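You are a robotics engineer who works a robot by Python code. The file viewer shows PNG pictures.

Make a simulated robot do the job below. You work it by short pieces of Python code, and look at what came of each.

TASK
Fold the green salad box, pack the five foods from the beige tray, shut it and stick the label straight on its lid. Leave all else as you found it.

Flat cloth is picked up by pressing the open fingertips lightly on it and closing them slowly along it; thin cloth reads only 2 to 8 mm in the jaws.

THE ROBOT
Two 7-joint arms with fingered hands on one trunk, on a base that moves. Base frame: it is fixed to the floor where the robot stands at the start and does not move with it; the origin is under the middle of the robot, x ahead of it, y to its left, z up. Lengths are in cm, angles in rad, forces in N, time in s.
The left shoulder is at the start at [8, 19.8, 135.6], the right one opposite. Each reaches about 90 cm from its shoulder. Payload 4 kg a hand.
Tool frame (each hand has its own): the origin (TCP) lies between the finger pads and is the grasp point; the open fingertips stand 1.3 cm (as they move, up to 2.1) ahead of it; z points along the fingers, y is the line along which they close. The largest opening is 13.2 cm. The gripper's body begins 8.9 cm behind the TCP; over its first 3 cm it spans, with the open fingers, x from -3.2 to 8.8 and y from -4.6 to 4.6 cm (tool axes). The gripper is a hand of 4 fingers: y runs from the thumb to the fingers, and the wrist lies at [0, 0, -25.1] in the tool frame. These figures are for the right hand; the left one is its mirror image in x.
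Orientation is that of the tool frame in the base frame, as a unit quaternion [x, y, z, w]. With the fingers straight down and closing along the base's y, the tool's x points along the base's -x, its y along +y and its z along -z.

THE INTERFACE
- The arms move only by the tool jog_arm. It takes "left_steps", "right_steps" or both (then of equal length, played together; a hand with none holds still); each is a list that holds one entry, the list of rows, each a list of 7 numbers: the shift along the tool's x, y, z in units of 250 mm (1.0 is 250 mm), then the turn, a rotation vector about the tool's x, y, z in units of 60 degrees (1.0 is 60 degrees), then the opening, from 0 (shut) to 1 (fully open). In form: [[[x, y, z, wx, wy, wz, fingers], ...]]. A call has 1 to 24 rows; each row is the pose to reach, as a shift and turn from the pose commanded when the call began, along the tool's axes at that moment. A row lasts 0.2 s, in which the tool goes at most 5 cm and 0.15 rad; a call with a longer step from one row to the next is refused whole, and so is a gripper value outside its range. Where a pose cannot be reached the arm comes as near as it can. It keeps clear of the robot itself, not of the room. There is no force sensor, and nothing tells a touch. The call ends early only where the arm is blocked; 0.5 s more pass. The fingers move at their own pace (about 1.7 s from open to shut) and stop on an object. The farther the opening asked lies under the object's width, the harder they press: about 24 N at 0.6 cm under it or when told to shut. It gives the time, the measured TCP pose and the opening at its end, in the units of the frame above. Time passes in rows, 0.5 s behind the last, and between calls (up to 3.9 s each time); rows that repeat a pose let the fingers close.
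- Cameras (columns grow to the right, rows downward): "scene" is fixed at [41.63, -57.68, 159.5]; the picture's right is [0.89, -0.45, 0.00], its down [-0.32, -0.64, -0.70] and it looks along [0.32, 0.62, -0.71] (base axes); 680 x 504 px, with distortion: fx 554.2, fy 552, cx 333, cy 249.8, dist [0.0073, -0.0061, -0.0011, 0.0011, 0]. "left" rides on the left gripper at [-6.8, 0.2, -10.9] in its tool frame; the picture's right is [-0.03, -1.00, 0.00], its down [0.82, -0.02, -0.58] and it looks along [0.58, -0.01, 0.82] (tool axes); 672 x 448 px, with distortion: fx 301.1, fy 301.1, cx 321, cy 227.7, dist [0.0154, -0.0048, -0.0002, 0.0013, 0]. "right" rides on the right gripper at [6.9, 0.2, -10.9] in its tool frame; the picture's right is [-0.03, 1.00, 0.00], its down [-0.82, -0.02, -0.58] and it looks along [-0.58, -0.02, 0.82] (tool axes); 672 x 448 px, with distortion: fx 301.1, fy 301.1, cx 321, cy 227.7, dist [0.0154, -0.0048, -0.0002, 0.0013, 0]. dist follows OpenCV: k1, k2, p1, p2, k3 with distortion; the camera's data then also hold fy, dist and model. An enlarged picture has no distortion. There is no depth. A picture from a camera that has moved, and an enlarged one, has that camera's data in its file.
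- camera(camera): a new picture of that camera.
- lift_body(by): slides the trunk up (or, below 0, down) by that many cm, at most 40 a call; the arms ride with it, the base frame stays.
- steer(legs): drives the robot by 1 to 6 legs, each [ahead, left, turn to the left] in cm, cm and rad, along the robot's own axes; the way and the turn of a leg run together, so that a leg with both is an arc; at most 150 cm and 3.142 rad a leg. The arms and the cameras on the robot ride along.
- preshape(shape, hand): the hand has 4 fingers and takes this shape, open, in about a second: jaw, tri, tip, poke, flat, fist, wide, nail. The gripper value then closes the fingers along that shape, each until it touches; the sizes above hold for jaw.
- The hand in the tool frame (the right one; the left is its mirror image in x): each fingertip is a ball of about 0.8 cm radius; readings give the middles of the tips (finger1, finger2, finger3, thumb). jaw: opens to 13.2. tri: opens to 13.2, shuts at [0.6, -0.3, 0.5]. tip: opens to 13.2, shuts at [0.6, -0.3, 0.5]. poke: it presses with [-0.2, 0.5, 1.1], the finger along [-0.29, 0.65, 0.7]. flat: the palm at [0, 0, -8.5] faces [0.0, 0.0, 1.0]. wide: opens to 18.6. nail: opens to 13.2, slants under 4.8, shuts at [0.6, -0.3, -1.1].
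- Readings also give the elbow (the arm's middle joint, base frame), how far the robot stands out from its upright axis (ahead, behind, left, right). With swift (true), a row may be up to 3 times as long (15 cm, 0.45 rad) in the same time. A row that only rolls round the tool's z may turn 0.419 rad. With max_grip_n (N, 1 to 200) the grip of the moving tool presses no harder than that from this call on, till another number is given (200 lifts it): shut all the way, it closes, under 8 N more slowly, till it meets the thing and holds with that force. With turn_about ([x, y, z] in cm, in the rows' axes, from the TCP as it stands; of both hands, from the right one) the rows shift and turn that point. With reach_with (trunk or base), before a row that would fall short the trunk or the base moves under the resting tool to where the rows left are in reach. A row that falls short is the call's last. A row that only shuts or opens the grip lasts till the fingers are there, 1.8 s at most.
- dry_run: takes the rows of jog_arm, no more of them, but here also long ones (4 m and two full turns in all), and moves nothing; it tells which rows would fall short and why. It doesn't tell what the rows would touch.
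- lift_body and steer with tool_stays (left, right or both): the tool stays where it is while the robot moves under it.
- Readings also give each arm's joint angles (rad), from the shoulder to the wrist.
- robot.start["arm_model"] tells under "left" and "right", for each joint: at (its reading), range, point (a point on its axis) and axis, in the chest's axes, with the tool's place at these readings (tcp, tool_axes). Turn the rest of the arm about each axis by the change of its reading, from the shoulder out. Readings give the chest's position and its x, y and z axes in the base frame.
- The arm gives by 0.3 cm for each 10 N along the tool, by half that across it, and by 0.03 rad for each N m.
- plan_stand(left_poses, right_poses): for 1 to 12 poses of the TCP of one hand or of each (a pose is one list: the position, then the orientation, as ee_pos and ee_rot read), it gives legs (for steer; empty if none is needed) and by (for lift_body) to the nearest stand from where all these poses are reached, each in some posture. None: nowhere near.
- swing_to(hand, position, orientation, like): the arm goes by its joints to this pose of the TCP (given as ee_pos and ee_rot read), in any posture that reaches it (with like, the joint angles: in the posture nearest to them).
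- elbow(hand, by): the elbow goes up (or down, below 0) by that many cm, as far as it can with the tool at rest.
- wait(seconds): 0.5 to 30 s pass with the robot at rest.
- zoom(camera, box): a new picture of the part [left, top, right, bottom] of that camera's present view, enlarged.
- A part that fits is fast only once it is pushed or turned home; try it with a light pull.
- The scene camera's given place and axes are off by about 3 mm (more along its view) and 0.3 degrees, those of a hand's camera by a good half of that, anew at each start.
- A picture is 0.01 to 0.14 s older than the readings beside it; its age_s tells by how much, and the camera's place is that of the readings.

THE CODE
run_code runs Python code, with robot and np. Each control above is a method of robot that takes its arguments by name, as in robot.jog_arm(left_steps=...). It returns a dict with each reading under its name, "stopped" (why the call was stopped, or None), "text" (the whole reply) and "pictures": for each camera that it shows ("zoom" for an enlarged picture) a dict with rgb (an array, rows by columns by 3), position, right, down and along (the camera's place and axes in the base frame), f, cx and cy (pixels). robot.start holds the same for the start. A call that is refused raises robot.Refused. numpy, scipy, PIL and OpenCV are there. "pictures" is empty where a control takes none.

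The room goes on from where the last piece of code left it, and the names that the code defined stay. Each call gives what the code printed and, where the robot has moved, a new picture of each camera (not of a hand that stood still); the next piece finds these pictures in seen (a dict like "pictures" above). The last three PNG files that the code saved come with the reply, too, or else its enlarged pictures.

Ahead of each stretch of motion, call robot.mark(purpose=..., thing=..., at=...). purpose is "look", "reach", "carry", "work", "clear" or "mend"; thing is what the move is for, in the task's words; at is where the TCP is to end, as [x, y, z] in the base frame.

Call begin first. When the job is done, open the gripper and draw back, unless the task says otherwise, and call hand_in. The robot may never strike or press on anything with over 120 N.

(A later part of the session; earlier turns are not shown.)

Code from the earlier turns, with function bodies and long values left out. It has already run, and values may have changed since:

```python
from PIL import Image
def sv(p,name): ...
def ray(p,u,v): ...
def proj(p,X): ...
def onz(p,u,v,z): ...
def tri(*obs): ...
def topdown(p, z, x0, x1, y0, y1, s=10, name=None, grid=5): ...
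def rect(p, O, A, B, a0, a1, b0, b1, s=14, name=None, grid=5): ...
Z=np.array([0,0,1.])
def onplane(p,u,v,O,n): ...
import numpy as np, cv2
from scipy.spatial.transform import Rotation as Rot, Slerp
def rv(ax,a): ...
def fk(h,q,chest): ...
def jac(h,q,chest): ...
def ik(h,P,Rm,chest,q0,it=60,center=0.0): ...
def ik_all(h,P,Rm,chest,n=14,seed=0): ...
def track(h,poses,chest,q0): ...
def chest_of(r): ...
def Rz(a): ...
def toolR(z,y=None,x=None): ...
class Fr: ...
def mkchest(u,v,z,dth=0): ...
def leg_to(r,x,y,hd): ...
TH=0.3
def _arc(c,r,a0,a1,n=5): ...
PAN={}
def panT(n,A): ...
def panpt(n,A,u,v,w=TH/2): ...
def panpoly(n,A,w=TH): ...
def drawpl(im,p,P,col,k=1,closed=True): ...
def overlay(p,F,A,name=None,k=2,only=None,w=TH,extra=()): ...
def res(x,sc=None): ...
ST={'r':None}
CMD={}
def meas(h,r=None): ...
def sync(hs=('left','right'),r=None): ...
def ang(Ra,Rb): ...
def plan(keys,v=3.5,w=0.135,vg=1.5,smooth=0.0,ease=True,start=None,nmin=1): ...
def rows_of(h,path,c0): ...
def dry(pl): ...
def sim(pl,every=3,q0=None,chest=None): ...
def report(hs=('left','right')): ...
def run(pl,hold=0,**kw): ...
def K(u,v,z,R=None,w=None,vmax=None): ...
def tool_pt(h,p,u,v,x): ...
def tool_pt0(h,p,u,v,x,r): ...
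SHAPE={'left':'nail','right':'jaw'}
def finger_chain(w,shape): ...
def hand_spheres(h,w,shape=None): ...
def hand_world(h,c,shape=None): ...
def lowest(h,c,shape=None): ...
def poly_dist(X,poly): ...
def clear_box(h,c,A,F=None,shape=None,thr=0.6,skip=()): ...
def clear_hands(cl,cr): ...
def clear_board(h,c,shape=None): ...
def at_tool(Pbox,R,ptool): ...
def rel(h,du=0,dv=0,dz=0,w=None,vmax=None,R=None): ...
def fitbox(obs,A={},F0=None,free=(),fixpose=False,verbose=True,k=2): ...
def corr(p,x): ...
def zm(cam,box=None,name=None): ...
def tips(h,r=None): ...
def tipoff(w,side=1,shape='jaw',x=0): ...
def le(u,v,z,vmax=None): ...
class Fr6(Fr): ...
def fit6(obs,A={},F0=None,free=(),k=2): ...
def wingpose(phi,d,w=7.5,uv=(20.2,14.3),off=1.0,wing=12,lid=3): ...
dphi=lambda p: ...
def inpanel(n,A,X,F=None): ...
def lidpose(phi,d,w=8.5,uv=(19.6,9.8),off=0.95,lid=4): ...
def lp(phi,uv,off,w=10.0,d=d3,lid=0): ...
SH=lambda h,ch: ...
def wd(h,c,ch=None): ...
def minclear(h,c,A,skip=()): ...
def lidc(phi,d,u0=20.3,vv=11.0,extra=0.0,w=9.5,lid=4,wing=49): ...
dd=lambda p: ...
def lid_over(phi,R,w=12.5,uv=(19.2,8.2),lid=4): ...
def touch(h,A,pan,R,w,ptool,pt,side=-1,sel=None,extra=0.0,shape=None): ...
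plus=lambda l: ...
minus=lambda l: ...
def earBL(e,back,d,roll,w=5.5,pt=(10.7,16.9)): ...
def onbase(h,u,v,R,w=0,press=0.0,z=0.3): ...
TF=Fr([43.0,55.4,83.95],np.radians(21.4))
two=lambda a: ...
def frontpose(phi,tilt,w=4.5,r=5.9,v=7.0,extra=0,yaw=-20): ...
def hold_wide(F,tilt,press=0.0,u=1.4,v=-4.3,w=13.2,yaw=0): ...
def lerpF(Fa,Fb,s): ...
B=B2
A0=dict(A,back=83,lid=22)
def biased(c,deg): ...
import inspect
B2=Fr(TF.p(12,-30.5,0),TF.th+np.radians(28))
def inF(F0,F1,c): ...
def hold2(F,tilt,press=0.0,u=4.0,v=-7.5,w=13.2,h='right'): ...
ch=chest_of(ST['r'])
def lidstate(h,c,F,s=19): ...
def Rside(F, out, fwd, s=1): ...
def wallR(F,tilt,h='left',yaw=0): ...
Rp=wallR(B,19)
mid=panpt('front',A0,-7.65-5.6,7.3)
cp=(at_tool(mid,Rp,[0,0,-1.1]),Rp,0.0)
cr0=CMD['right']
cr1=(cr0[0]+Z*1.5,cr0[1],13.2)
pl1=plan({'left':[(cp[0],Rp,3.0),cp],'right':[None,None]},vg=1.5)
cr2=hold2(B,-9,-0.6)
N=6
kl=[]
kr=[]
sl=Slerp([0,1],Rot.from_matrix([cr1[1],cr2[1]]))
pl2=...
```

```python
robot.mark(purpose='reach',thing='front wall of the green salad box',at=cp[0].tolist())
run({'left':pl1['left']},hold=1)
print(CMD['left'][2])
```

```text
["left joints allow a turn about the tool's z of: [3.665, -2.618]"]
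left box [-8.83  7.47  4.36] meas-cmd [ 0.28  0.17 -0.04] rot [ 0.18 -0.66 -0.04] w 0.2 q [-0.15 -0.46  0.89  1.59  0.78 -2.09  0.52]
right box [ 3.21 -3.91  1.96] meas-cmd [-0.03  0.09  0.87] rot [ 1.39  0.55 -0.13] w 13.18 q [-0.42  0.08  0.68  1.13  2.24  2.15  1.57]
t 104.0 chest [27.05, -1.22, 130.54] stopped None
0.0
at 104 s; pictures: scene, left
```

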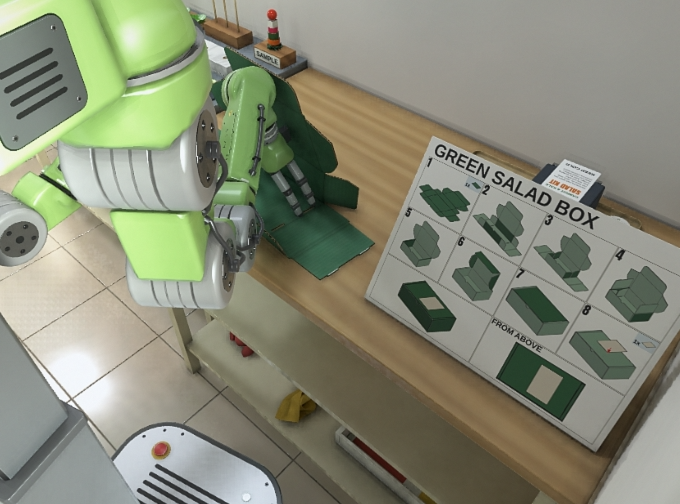

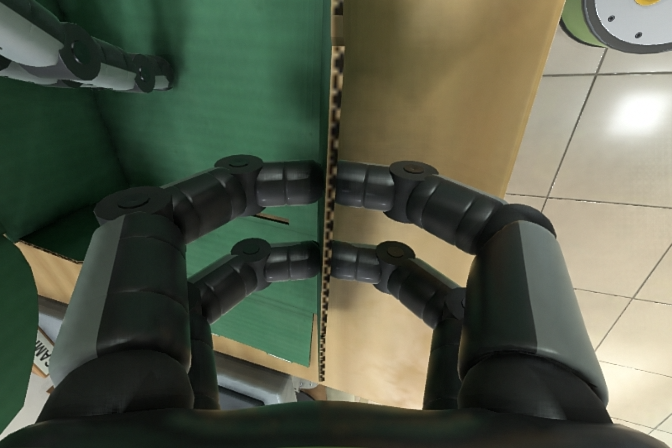

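```python
robot.mark(purpose='carry',thing='green salad box blank (left flap over the table edge)',at=kl[-1][0].tolist())
B1=B; B=B2
run(pl2)
ps=zm('scene'); pL=zm('left'); pR=zm('right')
A1=dict(A0,back=68,lid=10)
overlay(ps,B,A1,'s.png'); overlay(pL,B,A1,'l.png'); overlay(pR,B,A1,'r.png')
```

```text
["left joints allow a turn about the tool's z of: [4.538, -1.571]", "right joints allow a turn about the tool's z of: [2.269, -4.014]"]
left box [-8.8   7.21  4.19] meas-cmd [ 0.31 -0.09 -0.21] rot [ 0.23 -0.82 -0.13] w 0.63 q [-0.51 -0.71  1.02  1.68  0.51 -2.14  1.41]
right box [ 4.04 -7.47  1.76] meas-cmd [0.04 0.03 0.68] rot [ 0.   -0.53  0.29] w 13.13 q [-0.34  0.44  0.62  0.64  2.29  2.34  0.81]
t 107.3 chest [27.14, -1.26, 130.38] stopped None
at 107 s; pictures: scene, right, left, s.png, l.png, r.png
```

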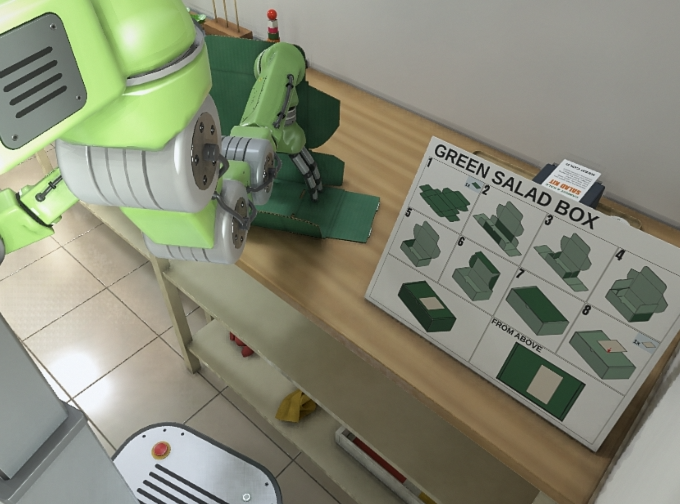

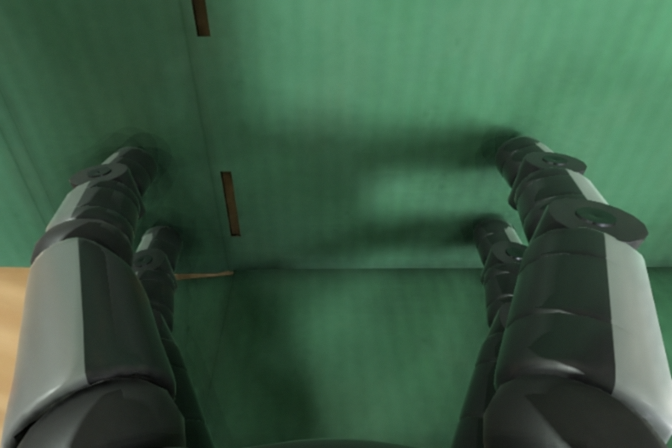

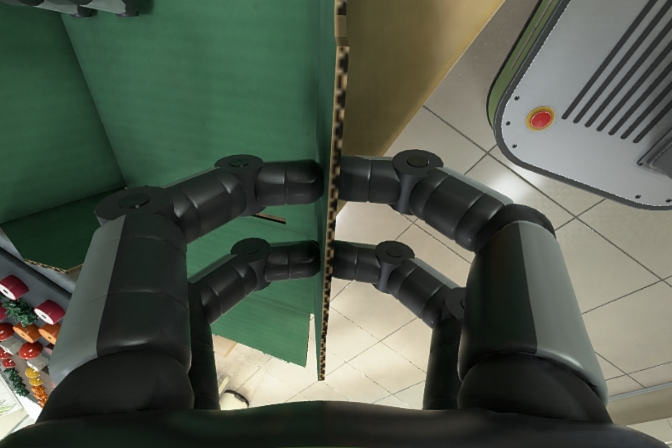

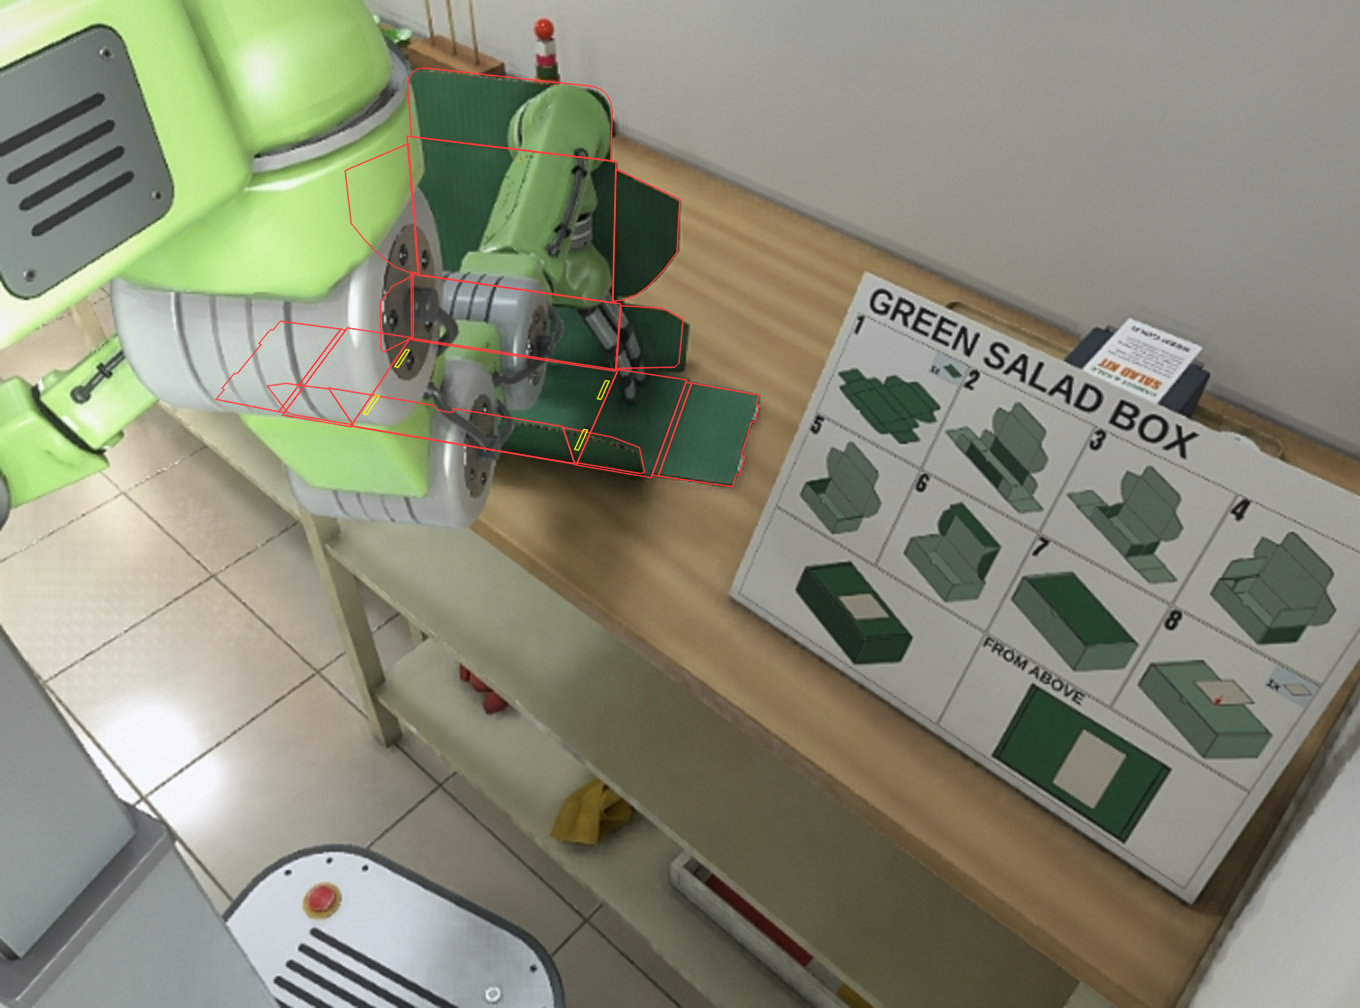

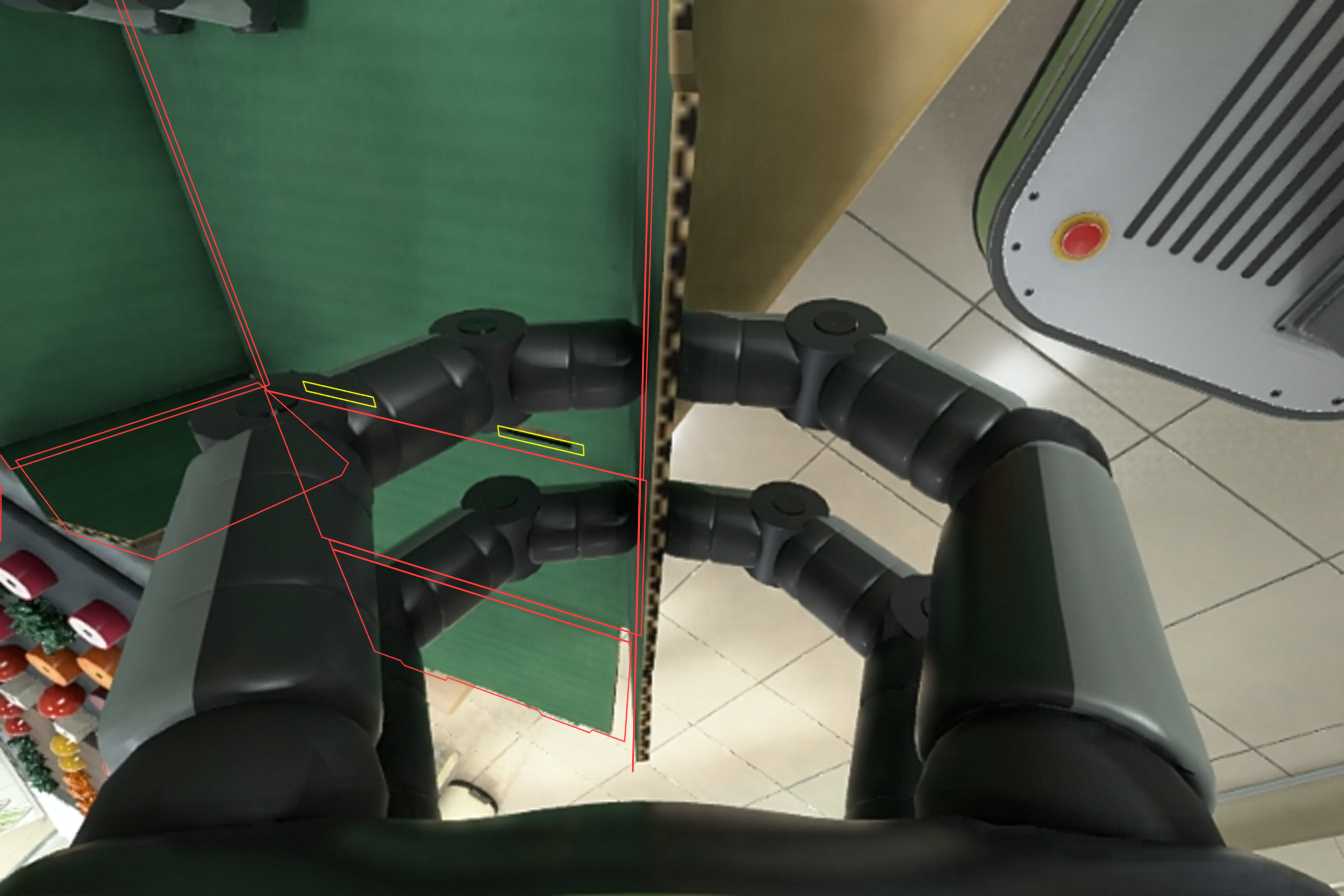

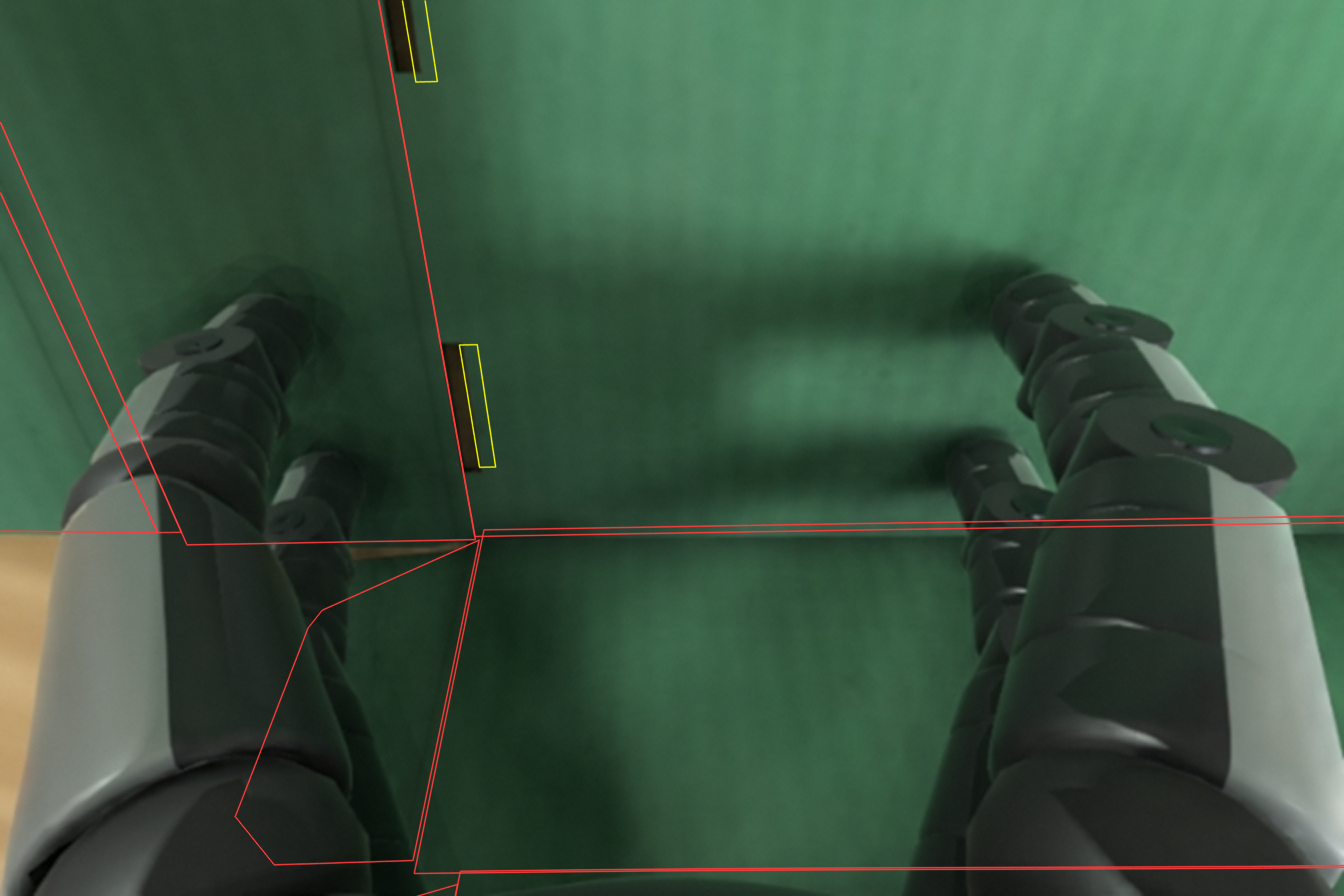

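```python
obs=[(pR,'base',(2.5,-11.65),(443,344)),(pR,'base',(5.6,-11.65),(464,471)),(pR,'base',(-2.5,-11.65),(395,72)),
     (pL,'base',(-2.5,11.25),(498,427)),(pL,'inL',(-7.1,27.67),(611,733)),(ps,'inR',(-7.1,-27.67),(733,486)),(ps,'inR',(7.1,-27.67),(761,395))]
F,_=fitbox(obs,A1,B)
B=F; print(TF.inv(B.o),np.degrees(B.th-TF.th))
A1=dict(A0,back=68,lid=10,earBR=-13)
def earpose(h,pan,A,e,R,w,pt,x,extra=0.0):
    AA=dict(A); AA[pan]=e
    return touch(h,AA,pan,R,w,tipoff(w,1,SHAPE[h],x),pt,sel=plus,extra=extra),AA
Rp=wallR(B,19)
keys=[]
for e,w in ((0,4.6),(25,4.6),(50,4.6),(75,4.6),(90,4.6),(110,4.6),(130,4.4),(150,2.9),(165,1.5),(171,0.9)):
    c,AA=earpose('left','earFL',A1,e,Rp,w,(-7.65-4.9,11.83+5.3),-1.8)
    print(e,B.inv(c[0]).round(2),w,clear_box('left',c,AA,thr=0.5),clear_hands(c,CMD['right']),lowest('left',c))
```

```text
pose [65.57 31.3  83.95] 48.69 deg in old frame [ 0.11 -0.26  0.  ] {} res [0.07 0.14 0.25 0.42 0.26 0.21 0.16]
[ 12.22 -30.68   0.  ] 27.28946809296492
0 [-15.21  18.93   1.57] 4.6 {'earFL': (0.0, 'mid+')} (20.0, 'mid+', 'dist+') (np.float64(0.7983409657300342), 'tip-')
25 [-12.39  19.76   2.54] 4.6 {'earFL': (0.0, 'mid+')} (19.0, 'cam', 'cam') (np.float64(1.7679688265858289), 'tip-')
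50 [-9.48 18.92  3.54] 4.6 {'earFL': (0.0, 'mid+')} (16.8, 'cam', 'cam') (np.float64(2.7713444495232125), 'tip-')
75 [-7.38 16.59  4.26] 4.6 {'earFL': (0.0, 'mid+')} (13.8, 'cam', 'cam') (np.float64(3.493063740562178), 'tip-')
90 [-6.81 14.71  4.46] 4.6 {'front': (0.46, 'tip-'), 'earFL': (0.0, 'mid+')} (11.9, 'cam', 'cam') (np.float64(3.690029681425216), 'tip-')
110 [-6.8  12.71  4.46] 4.6 {'front': (-0.06, 'tip-'), 'earFL': (0.0, 'tip+')} (10.2, 'cam', 'cam') (np.float64(3.6917519489289816), 'tip-')
130 [-7.31 10.95  4.29] 4.4 {'front': (0.38, 'tip-'), 'earFL': (0.0, 'tip+')} (9.1, 'cam', 'cam') (np.float64(3.550257997645943), 'tip-')
150 [-7.73  9.52  4.14] 2.9 {'front': (0.08, 'tip-'), 'earFL': (0.0, 'tip+')} (8.3, 'cam', 'cam') (np.float64(3.648592721092328), 'tip-')
165 [-8.19  8.76  3.98] 1.5 {'front': (-0.14, 'tip-'), 'earFL': (0.0, 'tip+')} (8.1, 'cam', 'cam') (np.float64(3.719125871305664), 'tip-')
171 [-8.4   8.54  3.91] 0.9 {'front': (-0.22, 'tip-'), 'earFL': (0.0, 'tip+')} (8.1, 'cam', 'cam') (np.float64(3.7445319452226187), 'tip-')
at 107 s; pictures: none, as the robot has not moved
```

```python
P,R=meas('left')
def toolpt(p,uv,x,k=2):
    d=ray(p,(uv[0]+.5)/k-.5,(uv[1]+.5)/k-.5); o=R.T@(np.array(p['position'])-P); d=R.T@d
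    return o+d*(x-o[0])/d[0]
print(tips('left'))
for nm,uv in dict(dipP=(477,323),dipM=(833,323),pipP=(255,405),tipP=(635,362),tipM=(685,362)).items(): print(nm,toolpt(pL,uv,-2.85 if 'ip' in nm and nm[0]!='t' else -1.8).round(2))
for nm,uv in dict(dipP=(497,492),dipM=(788,502),pipM=(935,605)).items(): print('far',nm,toolpt(pL,uv,0.75).round(2))
print(finger_chain(0.4,'nail'),finger_chain(4.4,'nail'))
print([k for k in ST['r'] if 'finger' in k or 'thumb' in k or 'tip' in k])
```

```text
[[55.62 28.41 89.45]
 [52.86 30.7  89.46]
 [51.99 29.73 89.04]
 [54.73 27.07 89.1 ]]
Traceback (most recent call last):
  File "code92", line 7, in <module>
    for nm,uv in dict(dipP=(477,323),dipM=(833,323),pipP=(255,405),tipP=(635,362),tipM=(685,362)).items(): print(nm,toolpt(pL,uv,-2.85 if 'ip' in nm and nm[0]!='t' else -1.8).round(2))
                                                                                                                    ~~~~~~^^^^^^^^^^^^^^^^^^^^^^^^^^^^^^^^^^^^^^^^^^^^^^^^^^^^
  File "code92", line 4, in toolpt
    d=ray(p,(uv[0]+.5)/k-.5,(uv[1]+.5)/k-.5); o=R.T@(np.array(p['position'])-P); d=R.T@d
                                                                                   ~~~^~
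ValueError: matmul: Input operand 1 has a mismatch in its core dimension 0, with gufunc signature (n?,k),(k,m?)->(n?,m?) (size 2 is different from 3)
at 107 s; pictures: none, as the robot has not moved
```

```python
def toolpt(p,uv,x,k=2):
    o,d=ray(p,(uv[0]+.5)/k-.5,(uv[1]+.5)/k-.5); o=R.T@(o-P); d=R.T@d
    return o+d*(x-o[0])/d[0]
print(((tips('left')-P)@R).round(2))
for nm,uv in dict(dipP=(477,323),dipM=(833,323),pipP=(255,405)).items(): print(nm,toolpt(pL,uv,-2.85).round(2))
for nm,uv in dict(dipP=(497,492),dipM=(788,502),pipM=(935,605)).items(): print('far',nm,toolpt(pL,uv,0.75).round(2))
print(finger_chain(0.4,'nail'),finger_chain(4.4,'nail'))
```

```text
[[-1.79  0.68 -1.16]
 [ 1.8   0.62 -1.17]
 [ 1.82 -0.75 -1.22]
 [-1.99 -0.94 -1.37]]
dipP [-2.85  2.64 -1.94]
dipM [-2.85 -3.2  -1.59]
pipP [-2.85  4.76 -4.63]
far dipP [ 0.75  2.75 -1.79]
far dipM [ 0.75 -2.98 -1.92]
far pipM [ 0.75 -4.86 -4.47]
(array([ 2.5, -9.6]), array([ 5.38, -4.8 ]), array([ 3.12, -2.  ]), array([ 1. , -1.1])) (array([ 2.5, -9.6]), array([ 6.23, -5.42]), array([ 5.12, -2.  ]), array([ 3. , -1.1]))
at 107 s; pictures: none, as the robot has not moved
```

```python
up=B.R@np.array([-np.cos(np.radians(71)),0,np.sin(np.radians(71))]); nrm=B.R@np.array([np.sin(np.radians(71)),0,np.cos(np.radians(71))])
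ek=[];eA=[]
for e,w,rad,rr in ((0,3.5,4.6,5.2),(25,4.0,4.8,5.2),(50,4.6,4.9,5.2),(75,4.7,4.9,5.2),(95,4.7,4.8,5.1),(115,4.7,4.8,5.0),(135,4.4,4.9,5.0),(152,3.1,4.9,5.0),(165,1.8,4.9,5.0),(173,0.9,4.9,5.0)):
    c,AA=earpose('left','earFL',A1,e,Rp,w,(-7.65-rr,11.83+rad),-1.8); ek.append(c); eA.append(AA)
    print(e,B.inv(c[0]).round(2),w,clear_box('left',c,AA,thr=0.6))
c0=CMD['left']
k1=(c0[0]+up*1.0,Rp,2.2); k2=(c0[0]+up*3.8+B.R@[0,3.0,0],Rp,3.5)
k3=(ek[0][0]+up*4.2-nrm*0.2+B.R@[0,-1,0],Rp,3.5); k4=(ek[0][0]-nrm*0.5+up*0.5,Rp,3.5)
plA=plan({'left':[k1,k2,k3,k4]+[c+(1.8,) for c in ek[1:]]},v=3.2,smooth=0.25)
for i,c in enumerate(plA['left'][:11]): print(i,B.inv(c[0]).round(1),round(c[2],1),clear_box('left',c,A1,thr=0.6))
sim(plA,every=6)
```

```text
0 [-14.91  18.23   1.99] 3.5 {'earFL': (0.0, 'mid+')}
25 [-12.42  19.32   2.84] 4.0 {'earFL': (0.0, 'mid+')}
50 [-9.86 18.66  3.72] 4.6 {'earFL': (0.0, 'mid+')}
75 [-7.89 16.47  4.4 ] 4.7 {'earFL': (0.0, 'mid+')}
95 [-7.33 14.16  4.49] 4.7 {'front': (0.58, 'tip-'), 'earFL': (0.0, 'tip+')}
115 [-7.41 12.46  4.36] 4.7 {'front': (0.6, 'tip-'), 'earFL': (0.0, 'tip+')}
135 [-7.85 10.84  4.21] 4.4 {'earFL': (0.0, 'tip+')}
152 [-8.17  9.75  4.09] 3.1 {'earFL': (0.0, 'tip+')}
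165 [-8.46  9.14  4.  ] 1.8 {'front': (0.26, 'tip-'), 'earFL': (0.0, 'tip+')}
173 [-8.65  8.88  3.93] 0.9 {'front': (0.01, 'tip-'), 'earFL': (0.0, 'tip+')}
0 [-9.4  7.4  4.7] 0.7 {'front': (0.01, 'tip+')}
1 [-9.7  7.7  5.5] 2.2 {}
2 [-10.3   9.7   7.3] 3.2 {}
3 [-11.9  12.    7.5] 3.5 {}
4 [-13.9  14.2   6.8] 3.5 {}
5 [-15.8  16.5   6.1] 3.5 {}
6 [-15.9  17.8   3.9] 3.5 {}
7 [-14.8  18.5   2.4] 3.6 {'earFL': (-0.08, 'mid+')}
8 [-13.2  19.1   2.7] 3.9 {'earFL': (-0.64, 'mid+')}
9 [-11.6  19.1   3.1] 4.2 {'earFL': (-0.77, 'tip+')}
10 [-10.   18.6   3.7] 4.6 {}
left 19 rows; max err 0.00 cm 0.000 rad
   0 [-0.5  -0.72  1.04  1.68  0.54 -2.17  1.41] 0.00 elbow [-40.  26.  19.]
   6 [-0.26 -0.99  0.76  2.16  0.52 -2.01  1.11] 0.00 elbow [-51.  31.  20.]
   12 [-0.17 -0.69  0.82  1.93  0.63 -2.16  1.1 ] 0.00 elbow [-43.  27.  17.]
   18 [-0.43 -0.63  0.87  1.79  0.57 -2.19  1.36] 0.00 elbow [-40.  26.  17.]
at 107 s; pictures: none, as the robot has not moved
```

```python
robot.mark(purpose='work',thing='left front ear of the green salad box',at=ek[-1][0].tolist())
run(plA)
pL=zm('left'); overlay(pL,B,eA[-1],'l.png')
```

```text
["left joints allow a turn about the tool's z of: [4.363, -1.745]"]
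left box [-8.39  9.07  3.75] meas-cmd [ 0.26  0.18 -0.18] rot [-0.2  -0.5   0.29] w 1.16 q [-0.43 -0.74  1.02  1.69  0.51 -2.09  1.32]
right box [ 4.08 -7.11  1.78] meas-cmd [0.1  0.09 0.7 ] rot [ 0.68 -0.81  0.75] w 13.14 q [-0.33  0.44  0.62  0.64  2.31  2.33  0.8 ]
t 111.6 chest [27.1, -1.15, 130.46] stopped None
at 112 s; pictures: scene, left, l.png
```

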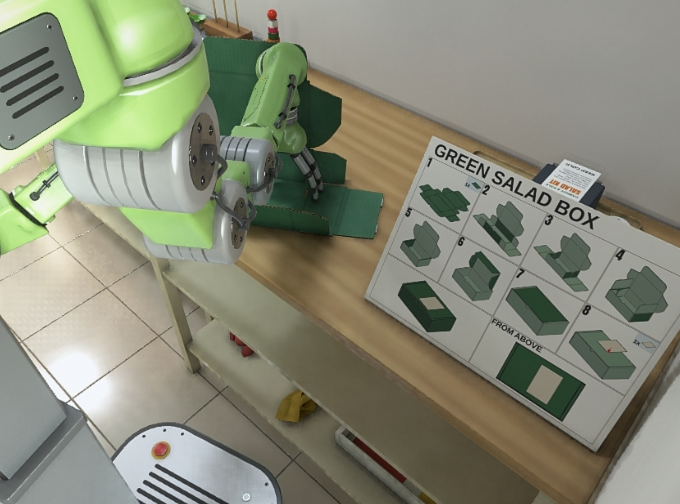

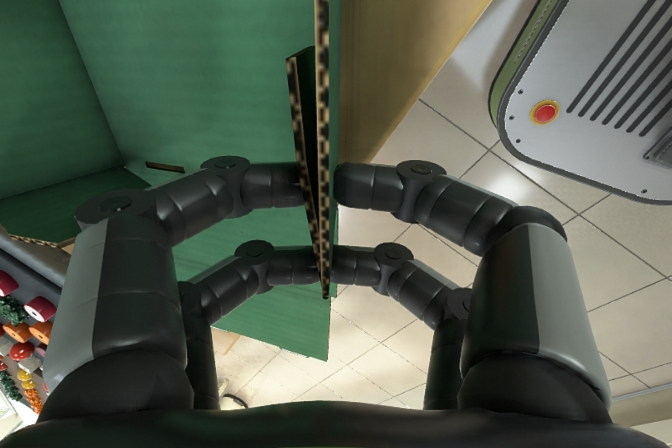

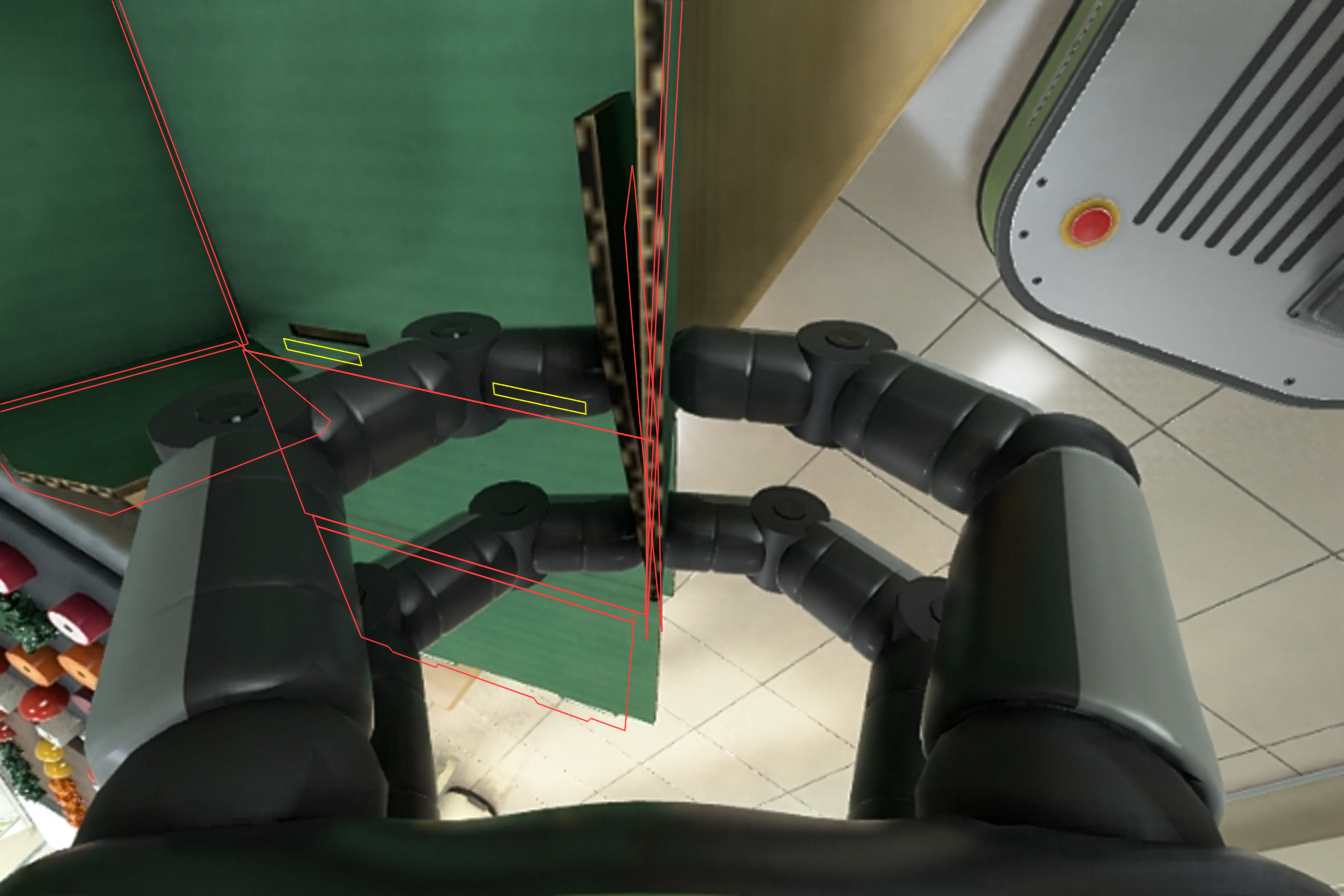

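```python
ps=zm('scene'); pR=zm('right')
overlay(ps,B,eA[-1],'s.png'); overlay(pR,B,eA[-1],'r.png')
```

```text
at 112 s; pictures: s.png, r.png
```

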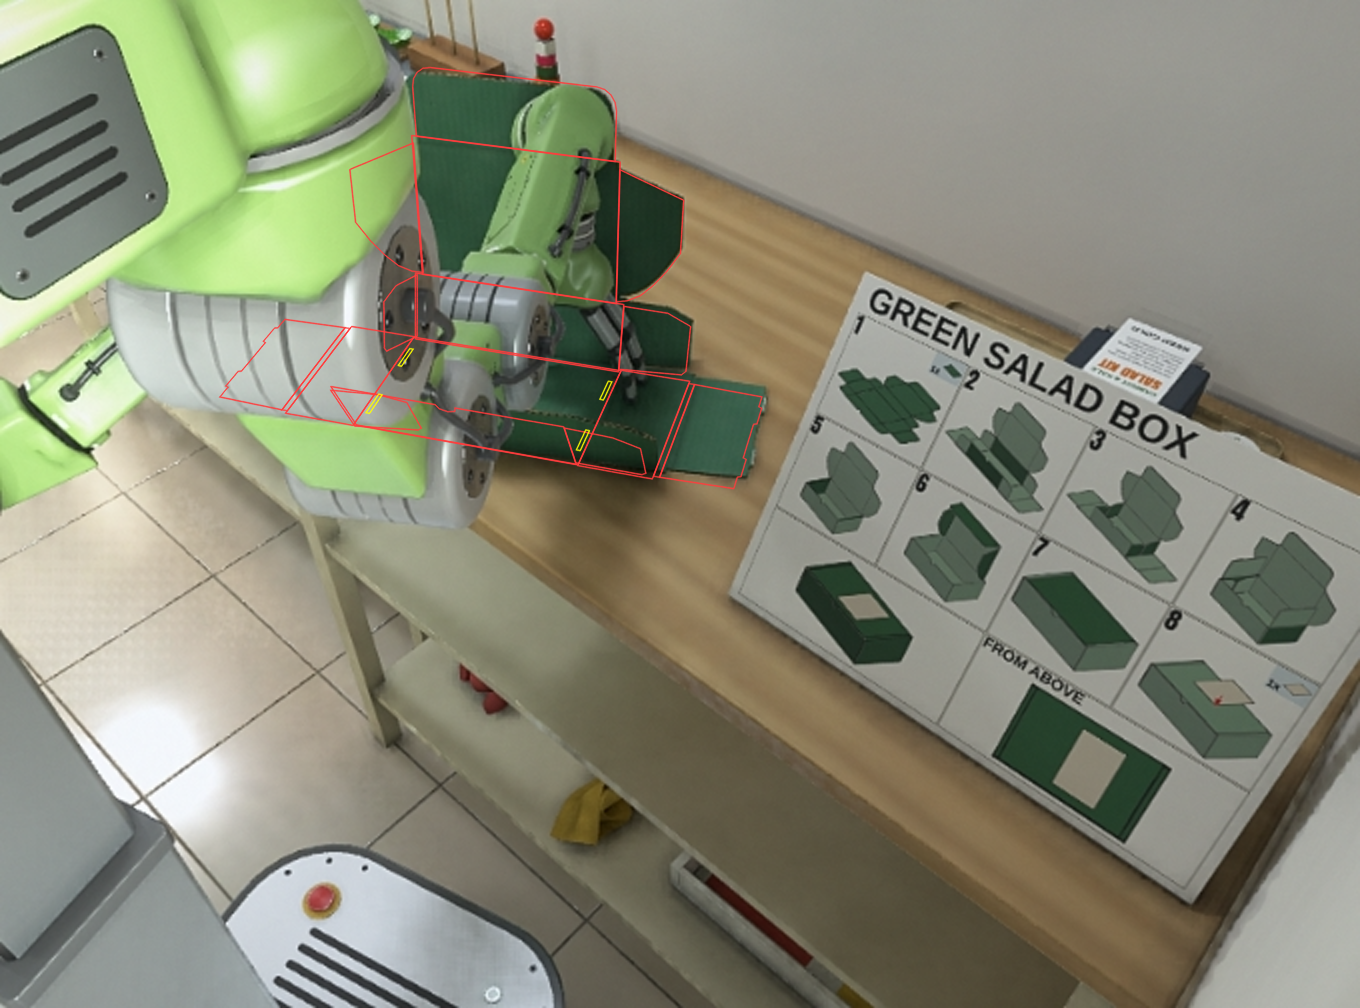

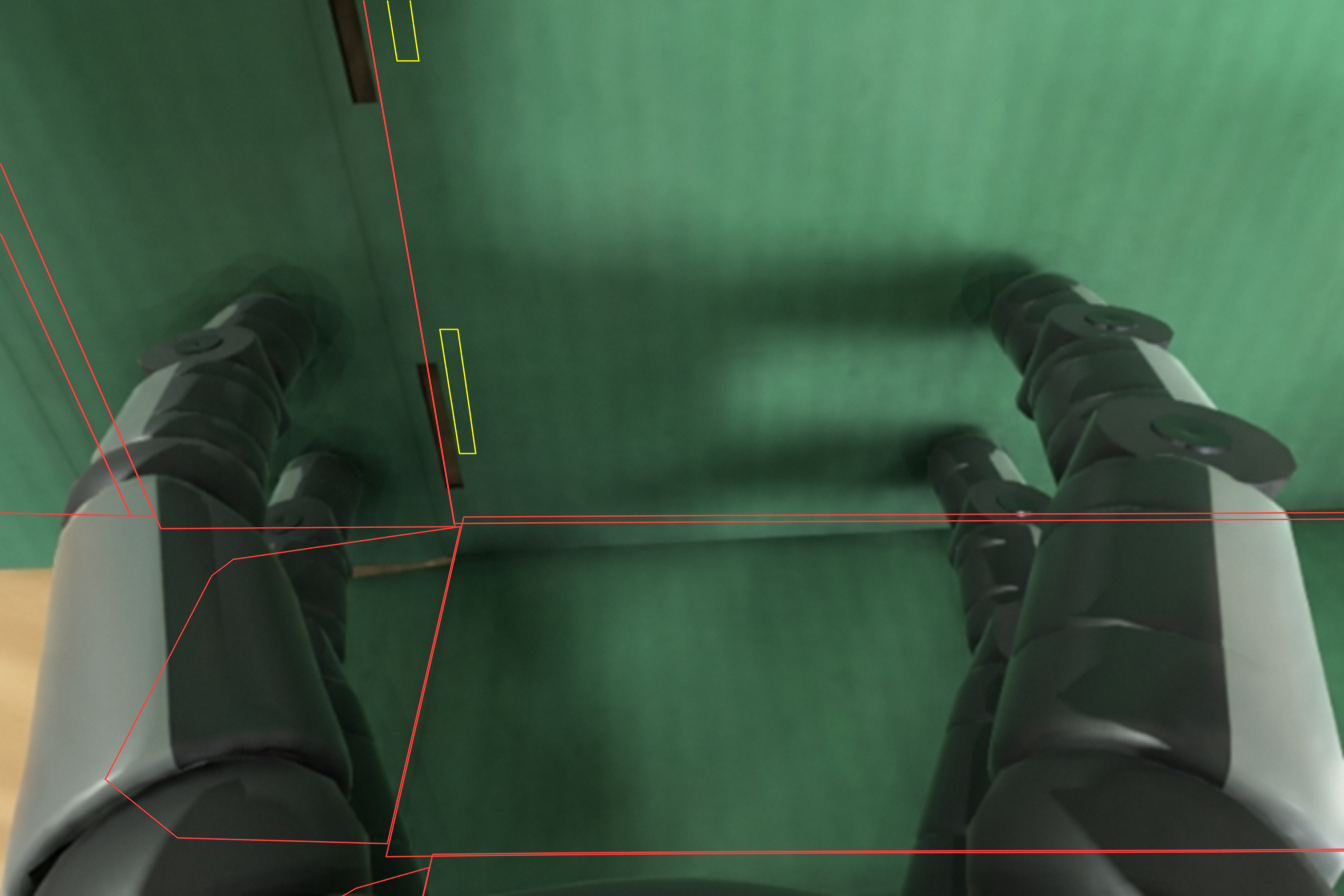

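```python
obs=[(pR,'base',(2.5,-11.65),(417,364)),(pR,'base',(5.6,-11.25),(464,487)),(pR,'base',(-2.5,-11.65),(354,103)),(pR,'base',(-2.5,-11.25),(377,102)),
     (pL,'base',(5.6,11.25),(289,324)),(pL,'base',(2.5,11.25),(366,335)),(pL,'inL',(-7.1,27.67),(656,723)),(ps,'inR',(-7.1,-27.67),(746,476)),(ps,'inR',(7.1,-27.67),(767,387))]
F,_=fitbox(obs,A1,B); Bprev=B; B=F; print(TF.inv(B.o),np.degrees(B.th-TF.th))
src5='''
from scipy.optimize import minimize
LS=np.array([7.63,0.62,7.35])
def chain2(q):
    a=np.cumsum(q); P=[np.array([12.07,0.15])]
    for l,t in zip(LS,a): P.append(P[-1]+l*np.array([np.cos(t),np.sin(t)]))
    return np.array(P)
def segd(X,a,b):
    d=b-a; t=np.clip((X-a)@d/(d@d),0,1); return np.linalg.norm(X-a-t[:,None]*d,axis=1)
def dense_hand(h,c,shape=None):
    X,r,L=hand_world(h,c,shape); return B.inv(X),r,L
def sim2d(h,path,s=1,k=(10,10,10),eartop=8.2,q0=None,pk0=None,sub=12,show=None,shape=None):
    q=np.zeros(3) if q0 is None else np.array(q0,float); pk=np.abs(q).copy() if pk0 is None else np.array(pk0,float); k=np.array(k,float); e=np.array([11.8,eartop]); out=[]
    prev=path[0]
    for c in path:
        sl=Slerp([0,1],Rot.from_matrix([prev[1],c[1]]))
        for t in np.arange(1,sub+1)/sub:
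            cc=(prev[0]+(c[0]-prev[0])*t,sl(t).as_matrix(),prev[2]+(c[2]-prev[2])*t)
            X,r,L=dense_hand(h,cc,shape); m=np.abs(X[:,0])<7.4+r*0.3; X2=np.stack([s*X[m,1],X[m,2]],1); r2=r[m]
            def E(x):
                qq=x[:3]; P=chain2(qq); en=0
                for i in range(3):
                    a=qq[i]; en+=0.5*k[i]*((a-0.52*pk[i])**2 if a<pk[i] else (0.48*pk[i])**2+0.48*(a*a-pk[i]**2))
                    if len(X2): en+=100*(np.maximum(r2+0.15-segd(X2,P[i],P[i+1]),0)**2).sum()
                en+=100*(np.maximum(0.15-P[:,1],0)**2).sum()+500*(np.maximum(qq-np.radians([93,100,100]),0)**2).sum()
                ee=x[3:]; en+=0.5*0.6*(ee[0]-11.8)**2+0.5*5*(ee[1]-eartop)**2
                for i in range(3): en+=100*max(0.3-segd(ee[None],P[i],P[i+1])[0],0)**2
                return en
            x0=np.r_[q,e]; bd=[(a-0.06,a+0.06) for a in q]+[(a-0.12,a+0.12) for a in e]
            for _ in range(2):
                x0=minimize(E,x0,method='L-BFGS-B',bounds=bd,options=dict(maxiter=25)).x; bd=[(a-0.06,a+0.06) for a in x0[:3]]+[(a-0.12,a+0.12) for a in x0[3:]]
            q=x0[:3]; e=x0[3:]; pk=np.maximum(pk,q)
        out.append((q.copy(),e.copy(),X2,r2,pk.copy())); prev=c
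    if show:
        n=len(out); cols=6; rows=int(np.ceil(n/cols)); S=7; W,H=34*S,26*S; im=np.full((rows*H,cols*W,3),255,'uint8')
        for i,(qq,ee,X2,r2,_) in enumerate(out):
            t=np.full((H,W,3),255,'uint8'); f=lambda p:(int((33-p[0])*S),int(H-(p[1]+4)*S))
            for x,rr in zip(X2,r2): cv2.circle(t,f(x),int(rr*S),(150,150,150),1)
            P=chain2(qq); cv2.polylines(t,[np.array([f((0,0.15))]+[f(p) for p in P])],False,(0,140,0),2); cv2.line(t,f((11.8,0.5)),f(ee),(220,0,0),1)
            cv2.putText(t,'%d: %d %d %d'%(i,*np.degrees(qq)),(3,H-5),0,0.4,(0,0,0),1); cv2.rectangle(t,(0,0),(W-1,H-1),(0,0,0),1)
            im[(i//cols)*H:(i//cols+1)*H,(i%cols)*W:(i%cols+1)*W]=t
        Image.fromarray(im).save(show)
    return out
'''
open('side.py','w').write(src5); exec(src5)
# natural shape under an end load
for tot in (15,30,60,90,120,150,170,180,190):
    best=None
    for a in np.arange(0,93,0.25):
        q=np.radians([a,(tot-a)/2,(tot-a)/2]); P=chain2(q); d=(P[3]-P[2])/7.35; C=P[2]+d*5.8
        m=np.array([(C-P[i])@d for i in range(3)]); err=abs(q[0]/m[0]-(q[1]+q[2])/(m[1]+m[2]))
        if best is None or err<best[0]: best=(err,np.degrees(q),C,C+0.95*np.array([d[1],-d[0]]),P[1])
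    print(tot,best[1].round(0),'contact',best[2].round(1),'tip centre',best[3].round(1),'top',best[4].round(1))
```

```text
pose [66.24 30.88 83.95] 51.84 deg in old frame [ 0.13 -0.78  0.  ] {} res [0.04 0.22 0.16 0.14 0.13 0.1  0.1  0.33 0.07]
[ 12.69 -31.31   0.  ] 30.443196177899758
15 [8. 4. 4.] contact [25.8  2.8] tip centre [26.1  1.9] top [19.6  1.2]
30 [16.  7.  7.] contact [25.   5.4] tip centre [25.5  4.6] top [19.4  2.3]
60 [31. 15. 15.] contact [21.9  9.5] tip centre [22.8  9.1] top [18.6  4.1]
90 [44. 23. 23.] contact [17.8 11.8] tip centre [18.8 11.8] top [17.6  5.5]
120 [52. 34. 34.] contact [14.  11.8] tip centre [14.8 12.2] top [16.8  6.1]
150 [48. 51. 51.] contact [12.   9.4] tip centre [12.5 10.2] top [17.2  5.8]
170 [88. 41. 41.] contact [6.2 9.3] tip centre [ 6.4 10.2] top [12.3  7.8]
180 [93. 44. 44.] contact [5.5 8.2] tip centre [5.5 9.1] top [11.7  7.8]
190 [93. 49. 49.] contact [5.5 7.2] tip centre [5.3 8.1] top [11.7  7.8]
at 112 s; pictures: none, as the robot has not moved
```

```python
def sidepose(I,O=None,tilt=None,w=None,u=-4.3,fwd=0,s=1,F=None):
    F=F or B; I=np.array(I,float)
    if O is not None:
        d=np.array(O,float)-I; w=np.linalg.norm(d)-1.6; tilt=np.degrees(np.arctan2(-d[1],d[0]))
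    R=Rside(F,tilt,fwd,s); return (F.p(u,s*I[0],I[1])-R@tipoff(max(w,0),1,'jaw'),R,w)
def sidekeys(s=1,F=None):
    S=lambda *a,**k: sidepose(*a,s=s,F=F,**k)
    return [S((26.0,-3.8),tilt=58,w=11,u=-4.3),S((25.3,2.5),tilt=58,w=10,u=-4.0),S((22.6,8.4),tilt=58,w=8.5,u=-3.3),S((18.2,11.8),tilt=58,w=7.5,u=-2.6),
      S((13.8,13.2),(18.4,5.2),u=-2),S((10.2,13.0),(15.0,5.2),u=-1.5),S((7.4,11.3),(13.15,5.5),u=-1.5),S((5.9,8.7),(13.1,5.2),u=-1.5),
      S((6.3,5.7),(13.1,4.4),u=-1.5,fwd=3),S((8.1,3.5),(13.1,3.3),u=-1.5,fwd=7),S((10.3,2.7),(13.05,2.7),u=-1.5,fwd=10)]
sk=sidekeys()
plS=plan({'left':sk[1:]},v=2.5,w=0.12,smooth=0.3,start={'left':sk[0]})
print(len(plS['left']))
import time; t0=time.time()
out=sim2d('left',[sk[0]]+plS['left'],show='sim.png',shape='jaw',sub=8); print(time.time()-t0)
```

```text
23
21.936798334121704
at 112 s; pictures: sim.png
```

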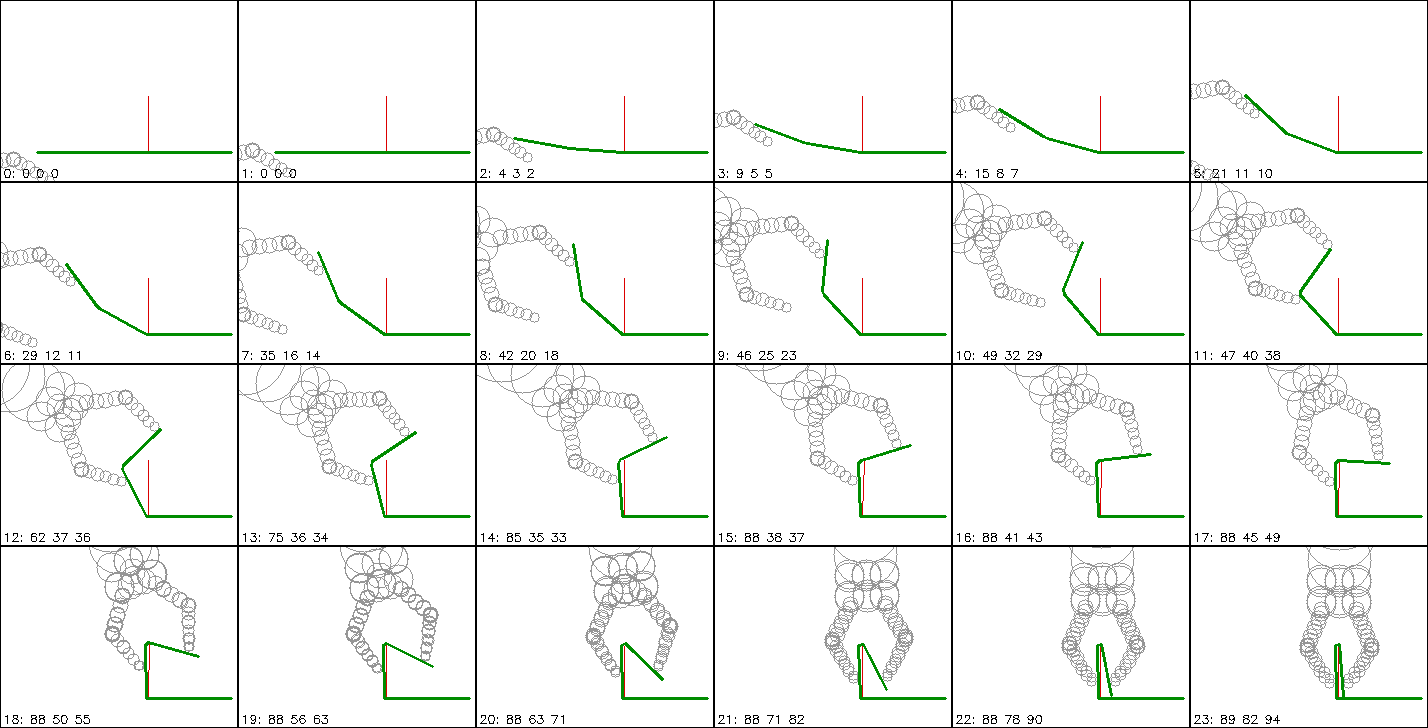

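```python
A1=dict(A1,earFL=89)
c0=(CMD['left'][0],CMD['left'][1],13.2)
print('open in place',clear_box('left',c0,dict(A1,earFL=110),shape='jaw',thr=0.5),clear_hands(c0,CMD['right']))
s0=sidepose((26.0,-3.8),tilt=62,w=10.5,u=-4.5)
sl=Slerp([0,1],Rot.from_matrix([c0[1],s0[1]]))
k1=(c0[0]+B.R@np.array([-2.4,0.8,7.0]),c0[1],11)
k2=(B.p(-11,20,9.0),sl(0.35).as_matrix(),10.5)
k3=(B.p(-7.5,31,1.5),sl(0.72).as_matrix(),10.5)
k4=sidepose((29.8,-2.0),tilt=62,w=10.5,u=-4.8)
k5=sidepose((25.2,2.4),tilt=62,w=10,u=-4.2); k6=sidepose((22.3,7.9),tilt=62,w=8.5,u=-3.4); k7=sidepose((19.6,10.2),tilt=64,w=7.5,u=-2.8)
SHAPE['left']='jaw'
plB=plan({'left':[k1,k2,k3,k4,s0+(2.5,),k5+(2.5,),k6+(2.5,),k7+(2.5,)]},v=4,w=0.14,smooth=0.3,start={'left':c0})
def clear_table(h,c):
    X,r,L=hand_world(h,c); T=TF.inv(X); d=np.stack([np.maximum(-T[:,0],0),np.maximum(T[:,1],0),np.maximum(T[:,2],0)],1); d=np.linalg.norm(d,axis=1)-r; i=d.argmin(); return round(float(d[i]),1),L[i]
for i,c in enumerate(plB['left']): print(i,B.inv(c[0]).round(1),round(c[2],1),clear_box('left',c,A1,thr=1.0),clear_table('left',c),clear_hands(c,CMD['right'])[0])
sim(plB,every=4)
```

```text
open in place {'earFL': (0.49, 'mid+')} (6.9, 'tip+', 'mid+')
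0 [-8.9 10.3  5.8] 12.6 {'earFL': (-0.26, 'tip+')} (5.2, 'tip-') 8.0
1 [-10.1  10.8   9.4] 11.5 {} (8.3, 'tip-') 10.3
2 [-10.7  12.2  10.6] 10.9 {} (10.0, 'tip-') 12.2
3 [-10.8  14.3  10.2] 10.8 {} (10.5, 'tip-') 13.7
4 [-10.9  16.5   9.8] 10.7 {} (11.1, 'tip-') 15.3
5 [-10.9  18.6   9.3] 10.6 {} (11.0, 'tip+') 17.0
6 [-10.7  20.8   8.4] 10.5 {} (10.5, 'tip+') 18.7
7 [-10.   23.3   6.8] 10.5 {} (9.3, 'tip+') 20.2
8 [-9.2 25.7  5.1] 10.5 {} (8.2, 'tip+') 21.8
9 [-8.4 28.2  3.4] 10.5 {} (7.3, 'tip+') 23.7
10 [-7.6 30.5  1.7] 10.5 {} (6.5, 'tip+') 25.7
11 [-6.8 31.5 -0.7] 10.5 {} (5.2, 'tip+') 26.5
12 [-6.  32.1 -3.2] 10.5 {'inL': (0.68, 'tip+')} (4.2, 'tip+') 26.9
13 [-5.2 32.7 -5.7] 10.5 {'inL': (0.75, 'tip+')} (4.1, 'tip+') 27.5
14 [-4.7 32.1 -7.6] 10.5 {} (3.6, 'tip+') 26.9
15 [-4.6 30.  -8.5] 10.5 {} (2.4, 'tip+') 25.0
16 [-4.4 29.  -7.2] 10.4 {'inL': (-0.19, 'mid+')} (1.8, 'tip+') 23.9
17 [-4.3 28.7 -4.8] 10.2 {'inL': (-0.89, 'tip+')} (1.6, 'tip+') 23.4
18 [-4.2 28.2 -2.4] 10.0 {} (2.4, 'tip+') 23.0
19 [-3.9 27.2 -0.2] 9.4 {} (3.2, 'tip-') 22.3
20 [-3.6 26.   1.9] 8.9 {} (2.3, 'tip-') 21.5
21 [-3.3 24.7  3.9] 8.4 {'inL': (-0.49, 'dist-')} (1.3, 'tip-') 20.6
22 [-3.  23.   5.5] 7.8 {'inL': (0.02, 'tip-')} (0.6, 'tip-') 19.5
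23 [-2.8 22.   6.3] 7.5 {'inL': (0.92, 'tip-')} (1.2, 'tip-') 18.9
left 24 rows; max err 0.00 cm 0.000 rad
   0 [-0.45 -0.77  1.08  1.71  0.56 -2.18  1.36] 0.00 elbow [-39.  30.  20.]
   4 [-0.05 -0.93  0.83  2.21  0.78 -2.01  0.67] 0.00 elbow [-47.  31.  19.]
   8 [ 0.87 -0.72  0.72  1.89  1.67 -2.35 -0.3 ] 0.00 elbow [-43.  24.  17.]
   12 [ 1.01 -0.19  0.63  1.06  2.04 -2.71 -0.76] 0.00 elbow [-31.  33.  16.]
   16 [ 0.9   0.04  0.4   0.85  1.91 -2.56 -1.11] 0.00 elbow [-27.  34.  16.]
   20 [ 0.83 -0.28  0.95  0.83  2.14 -2.71 -0.76] 0.00 elbow [-29.  32.  19.]
   23 [ 0.73 -0.41  1.14  0.83  2.15 -2.62 -0.71] 0.00 elbow [-30.  31.  21.]
at 112 s; pictures: none, as the robot has not moved
```

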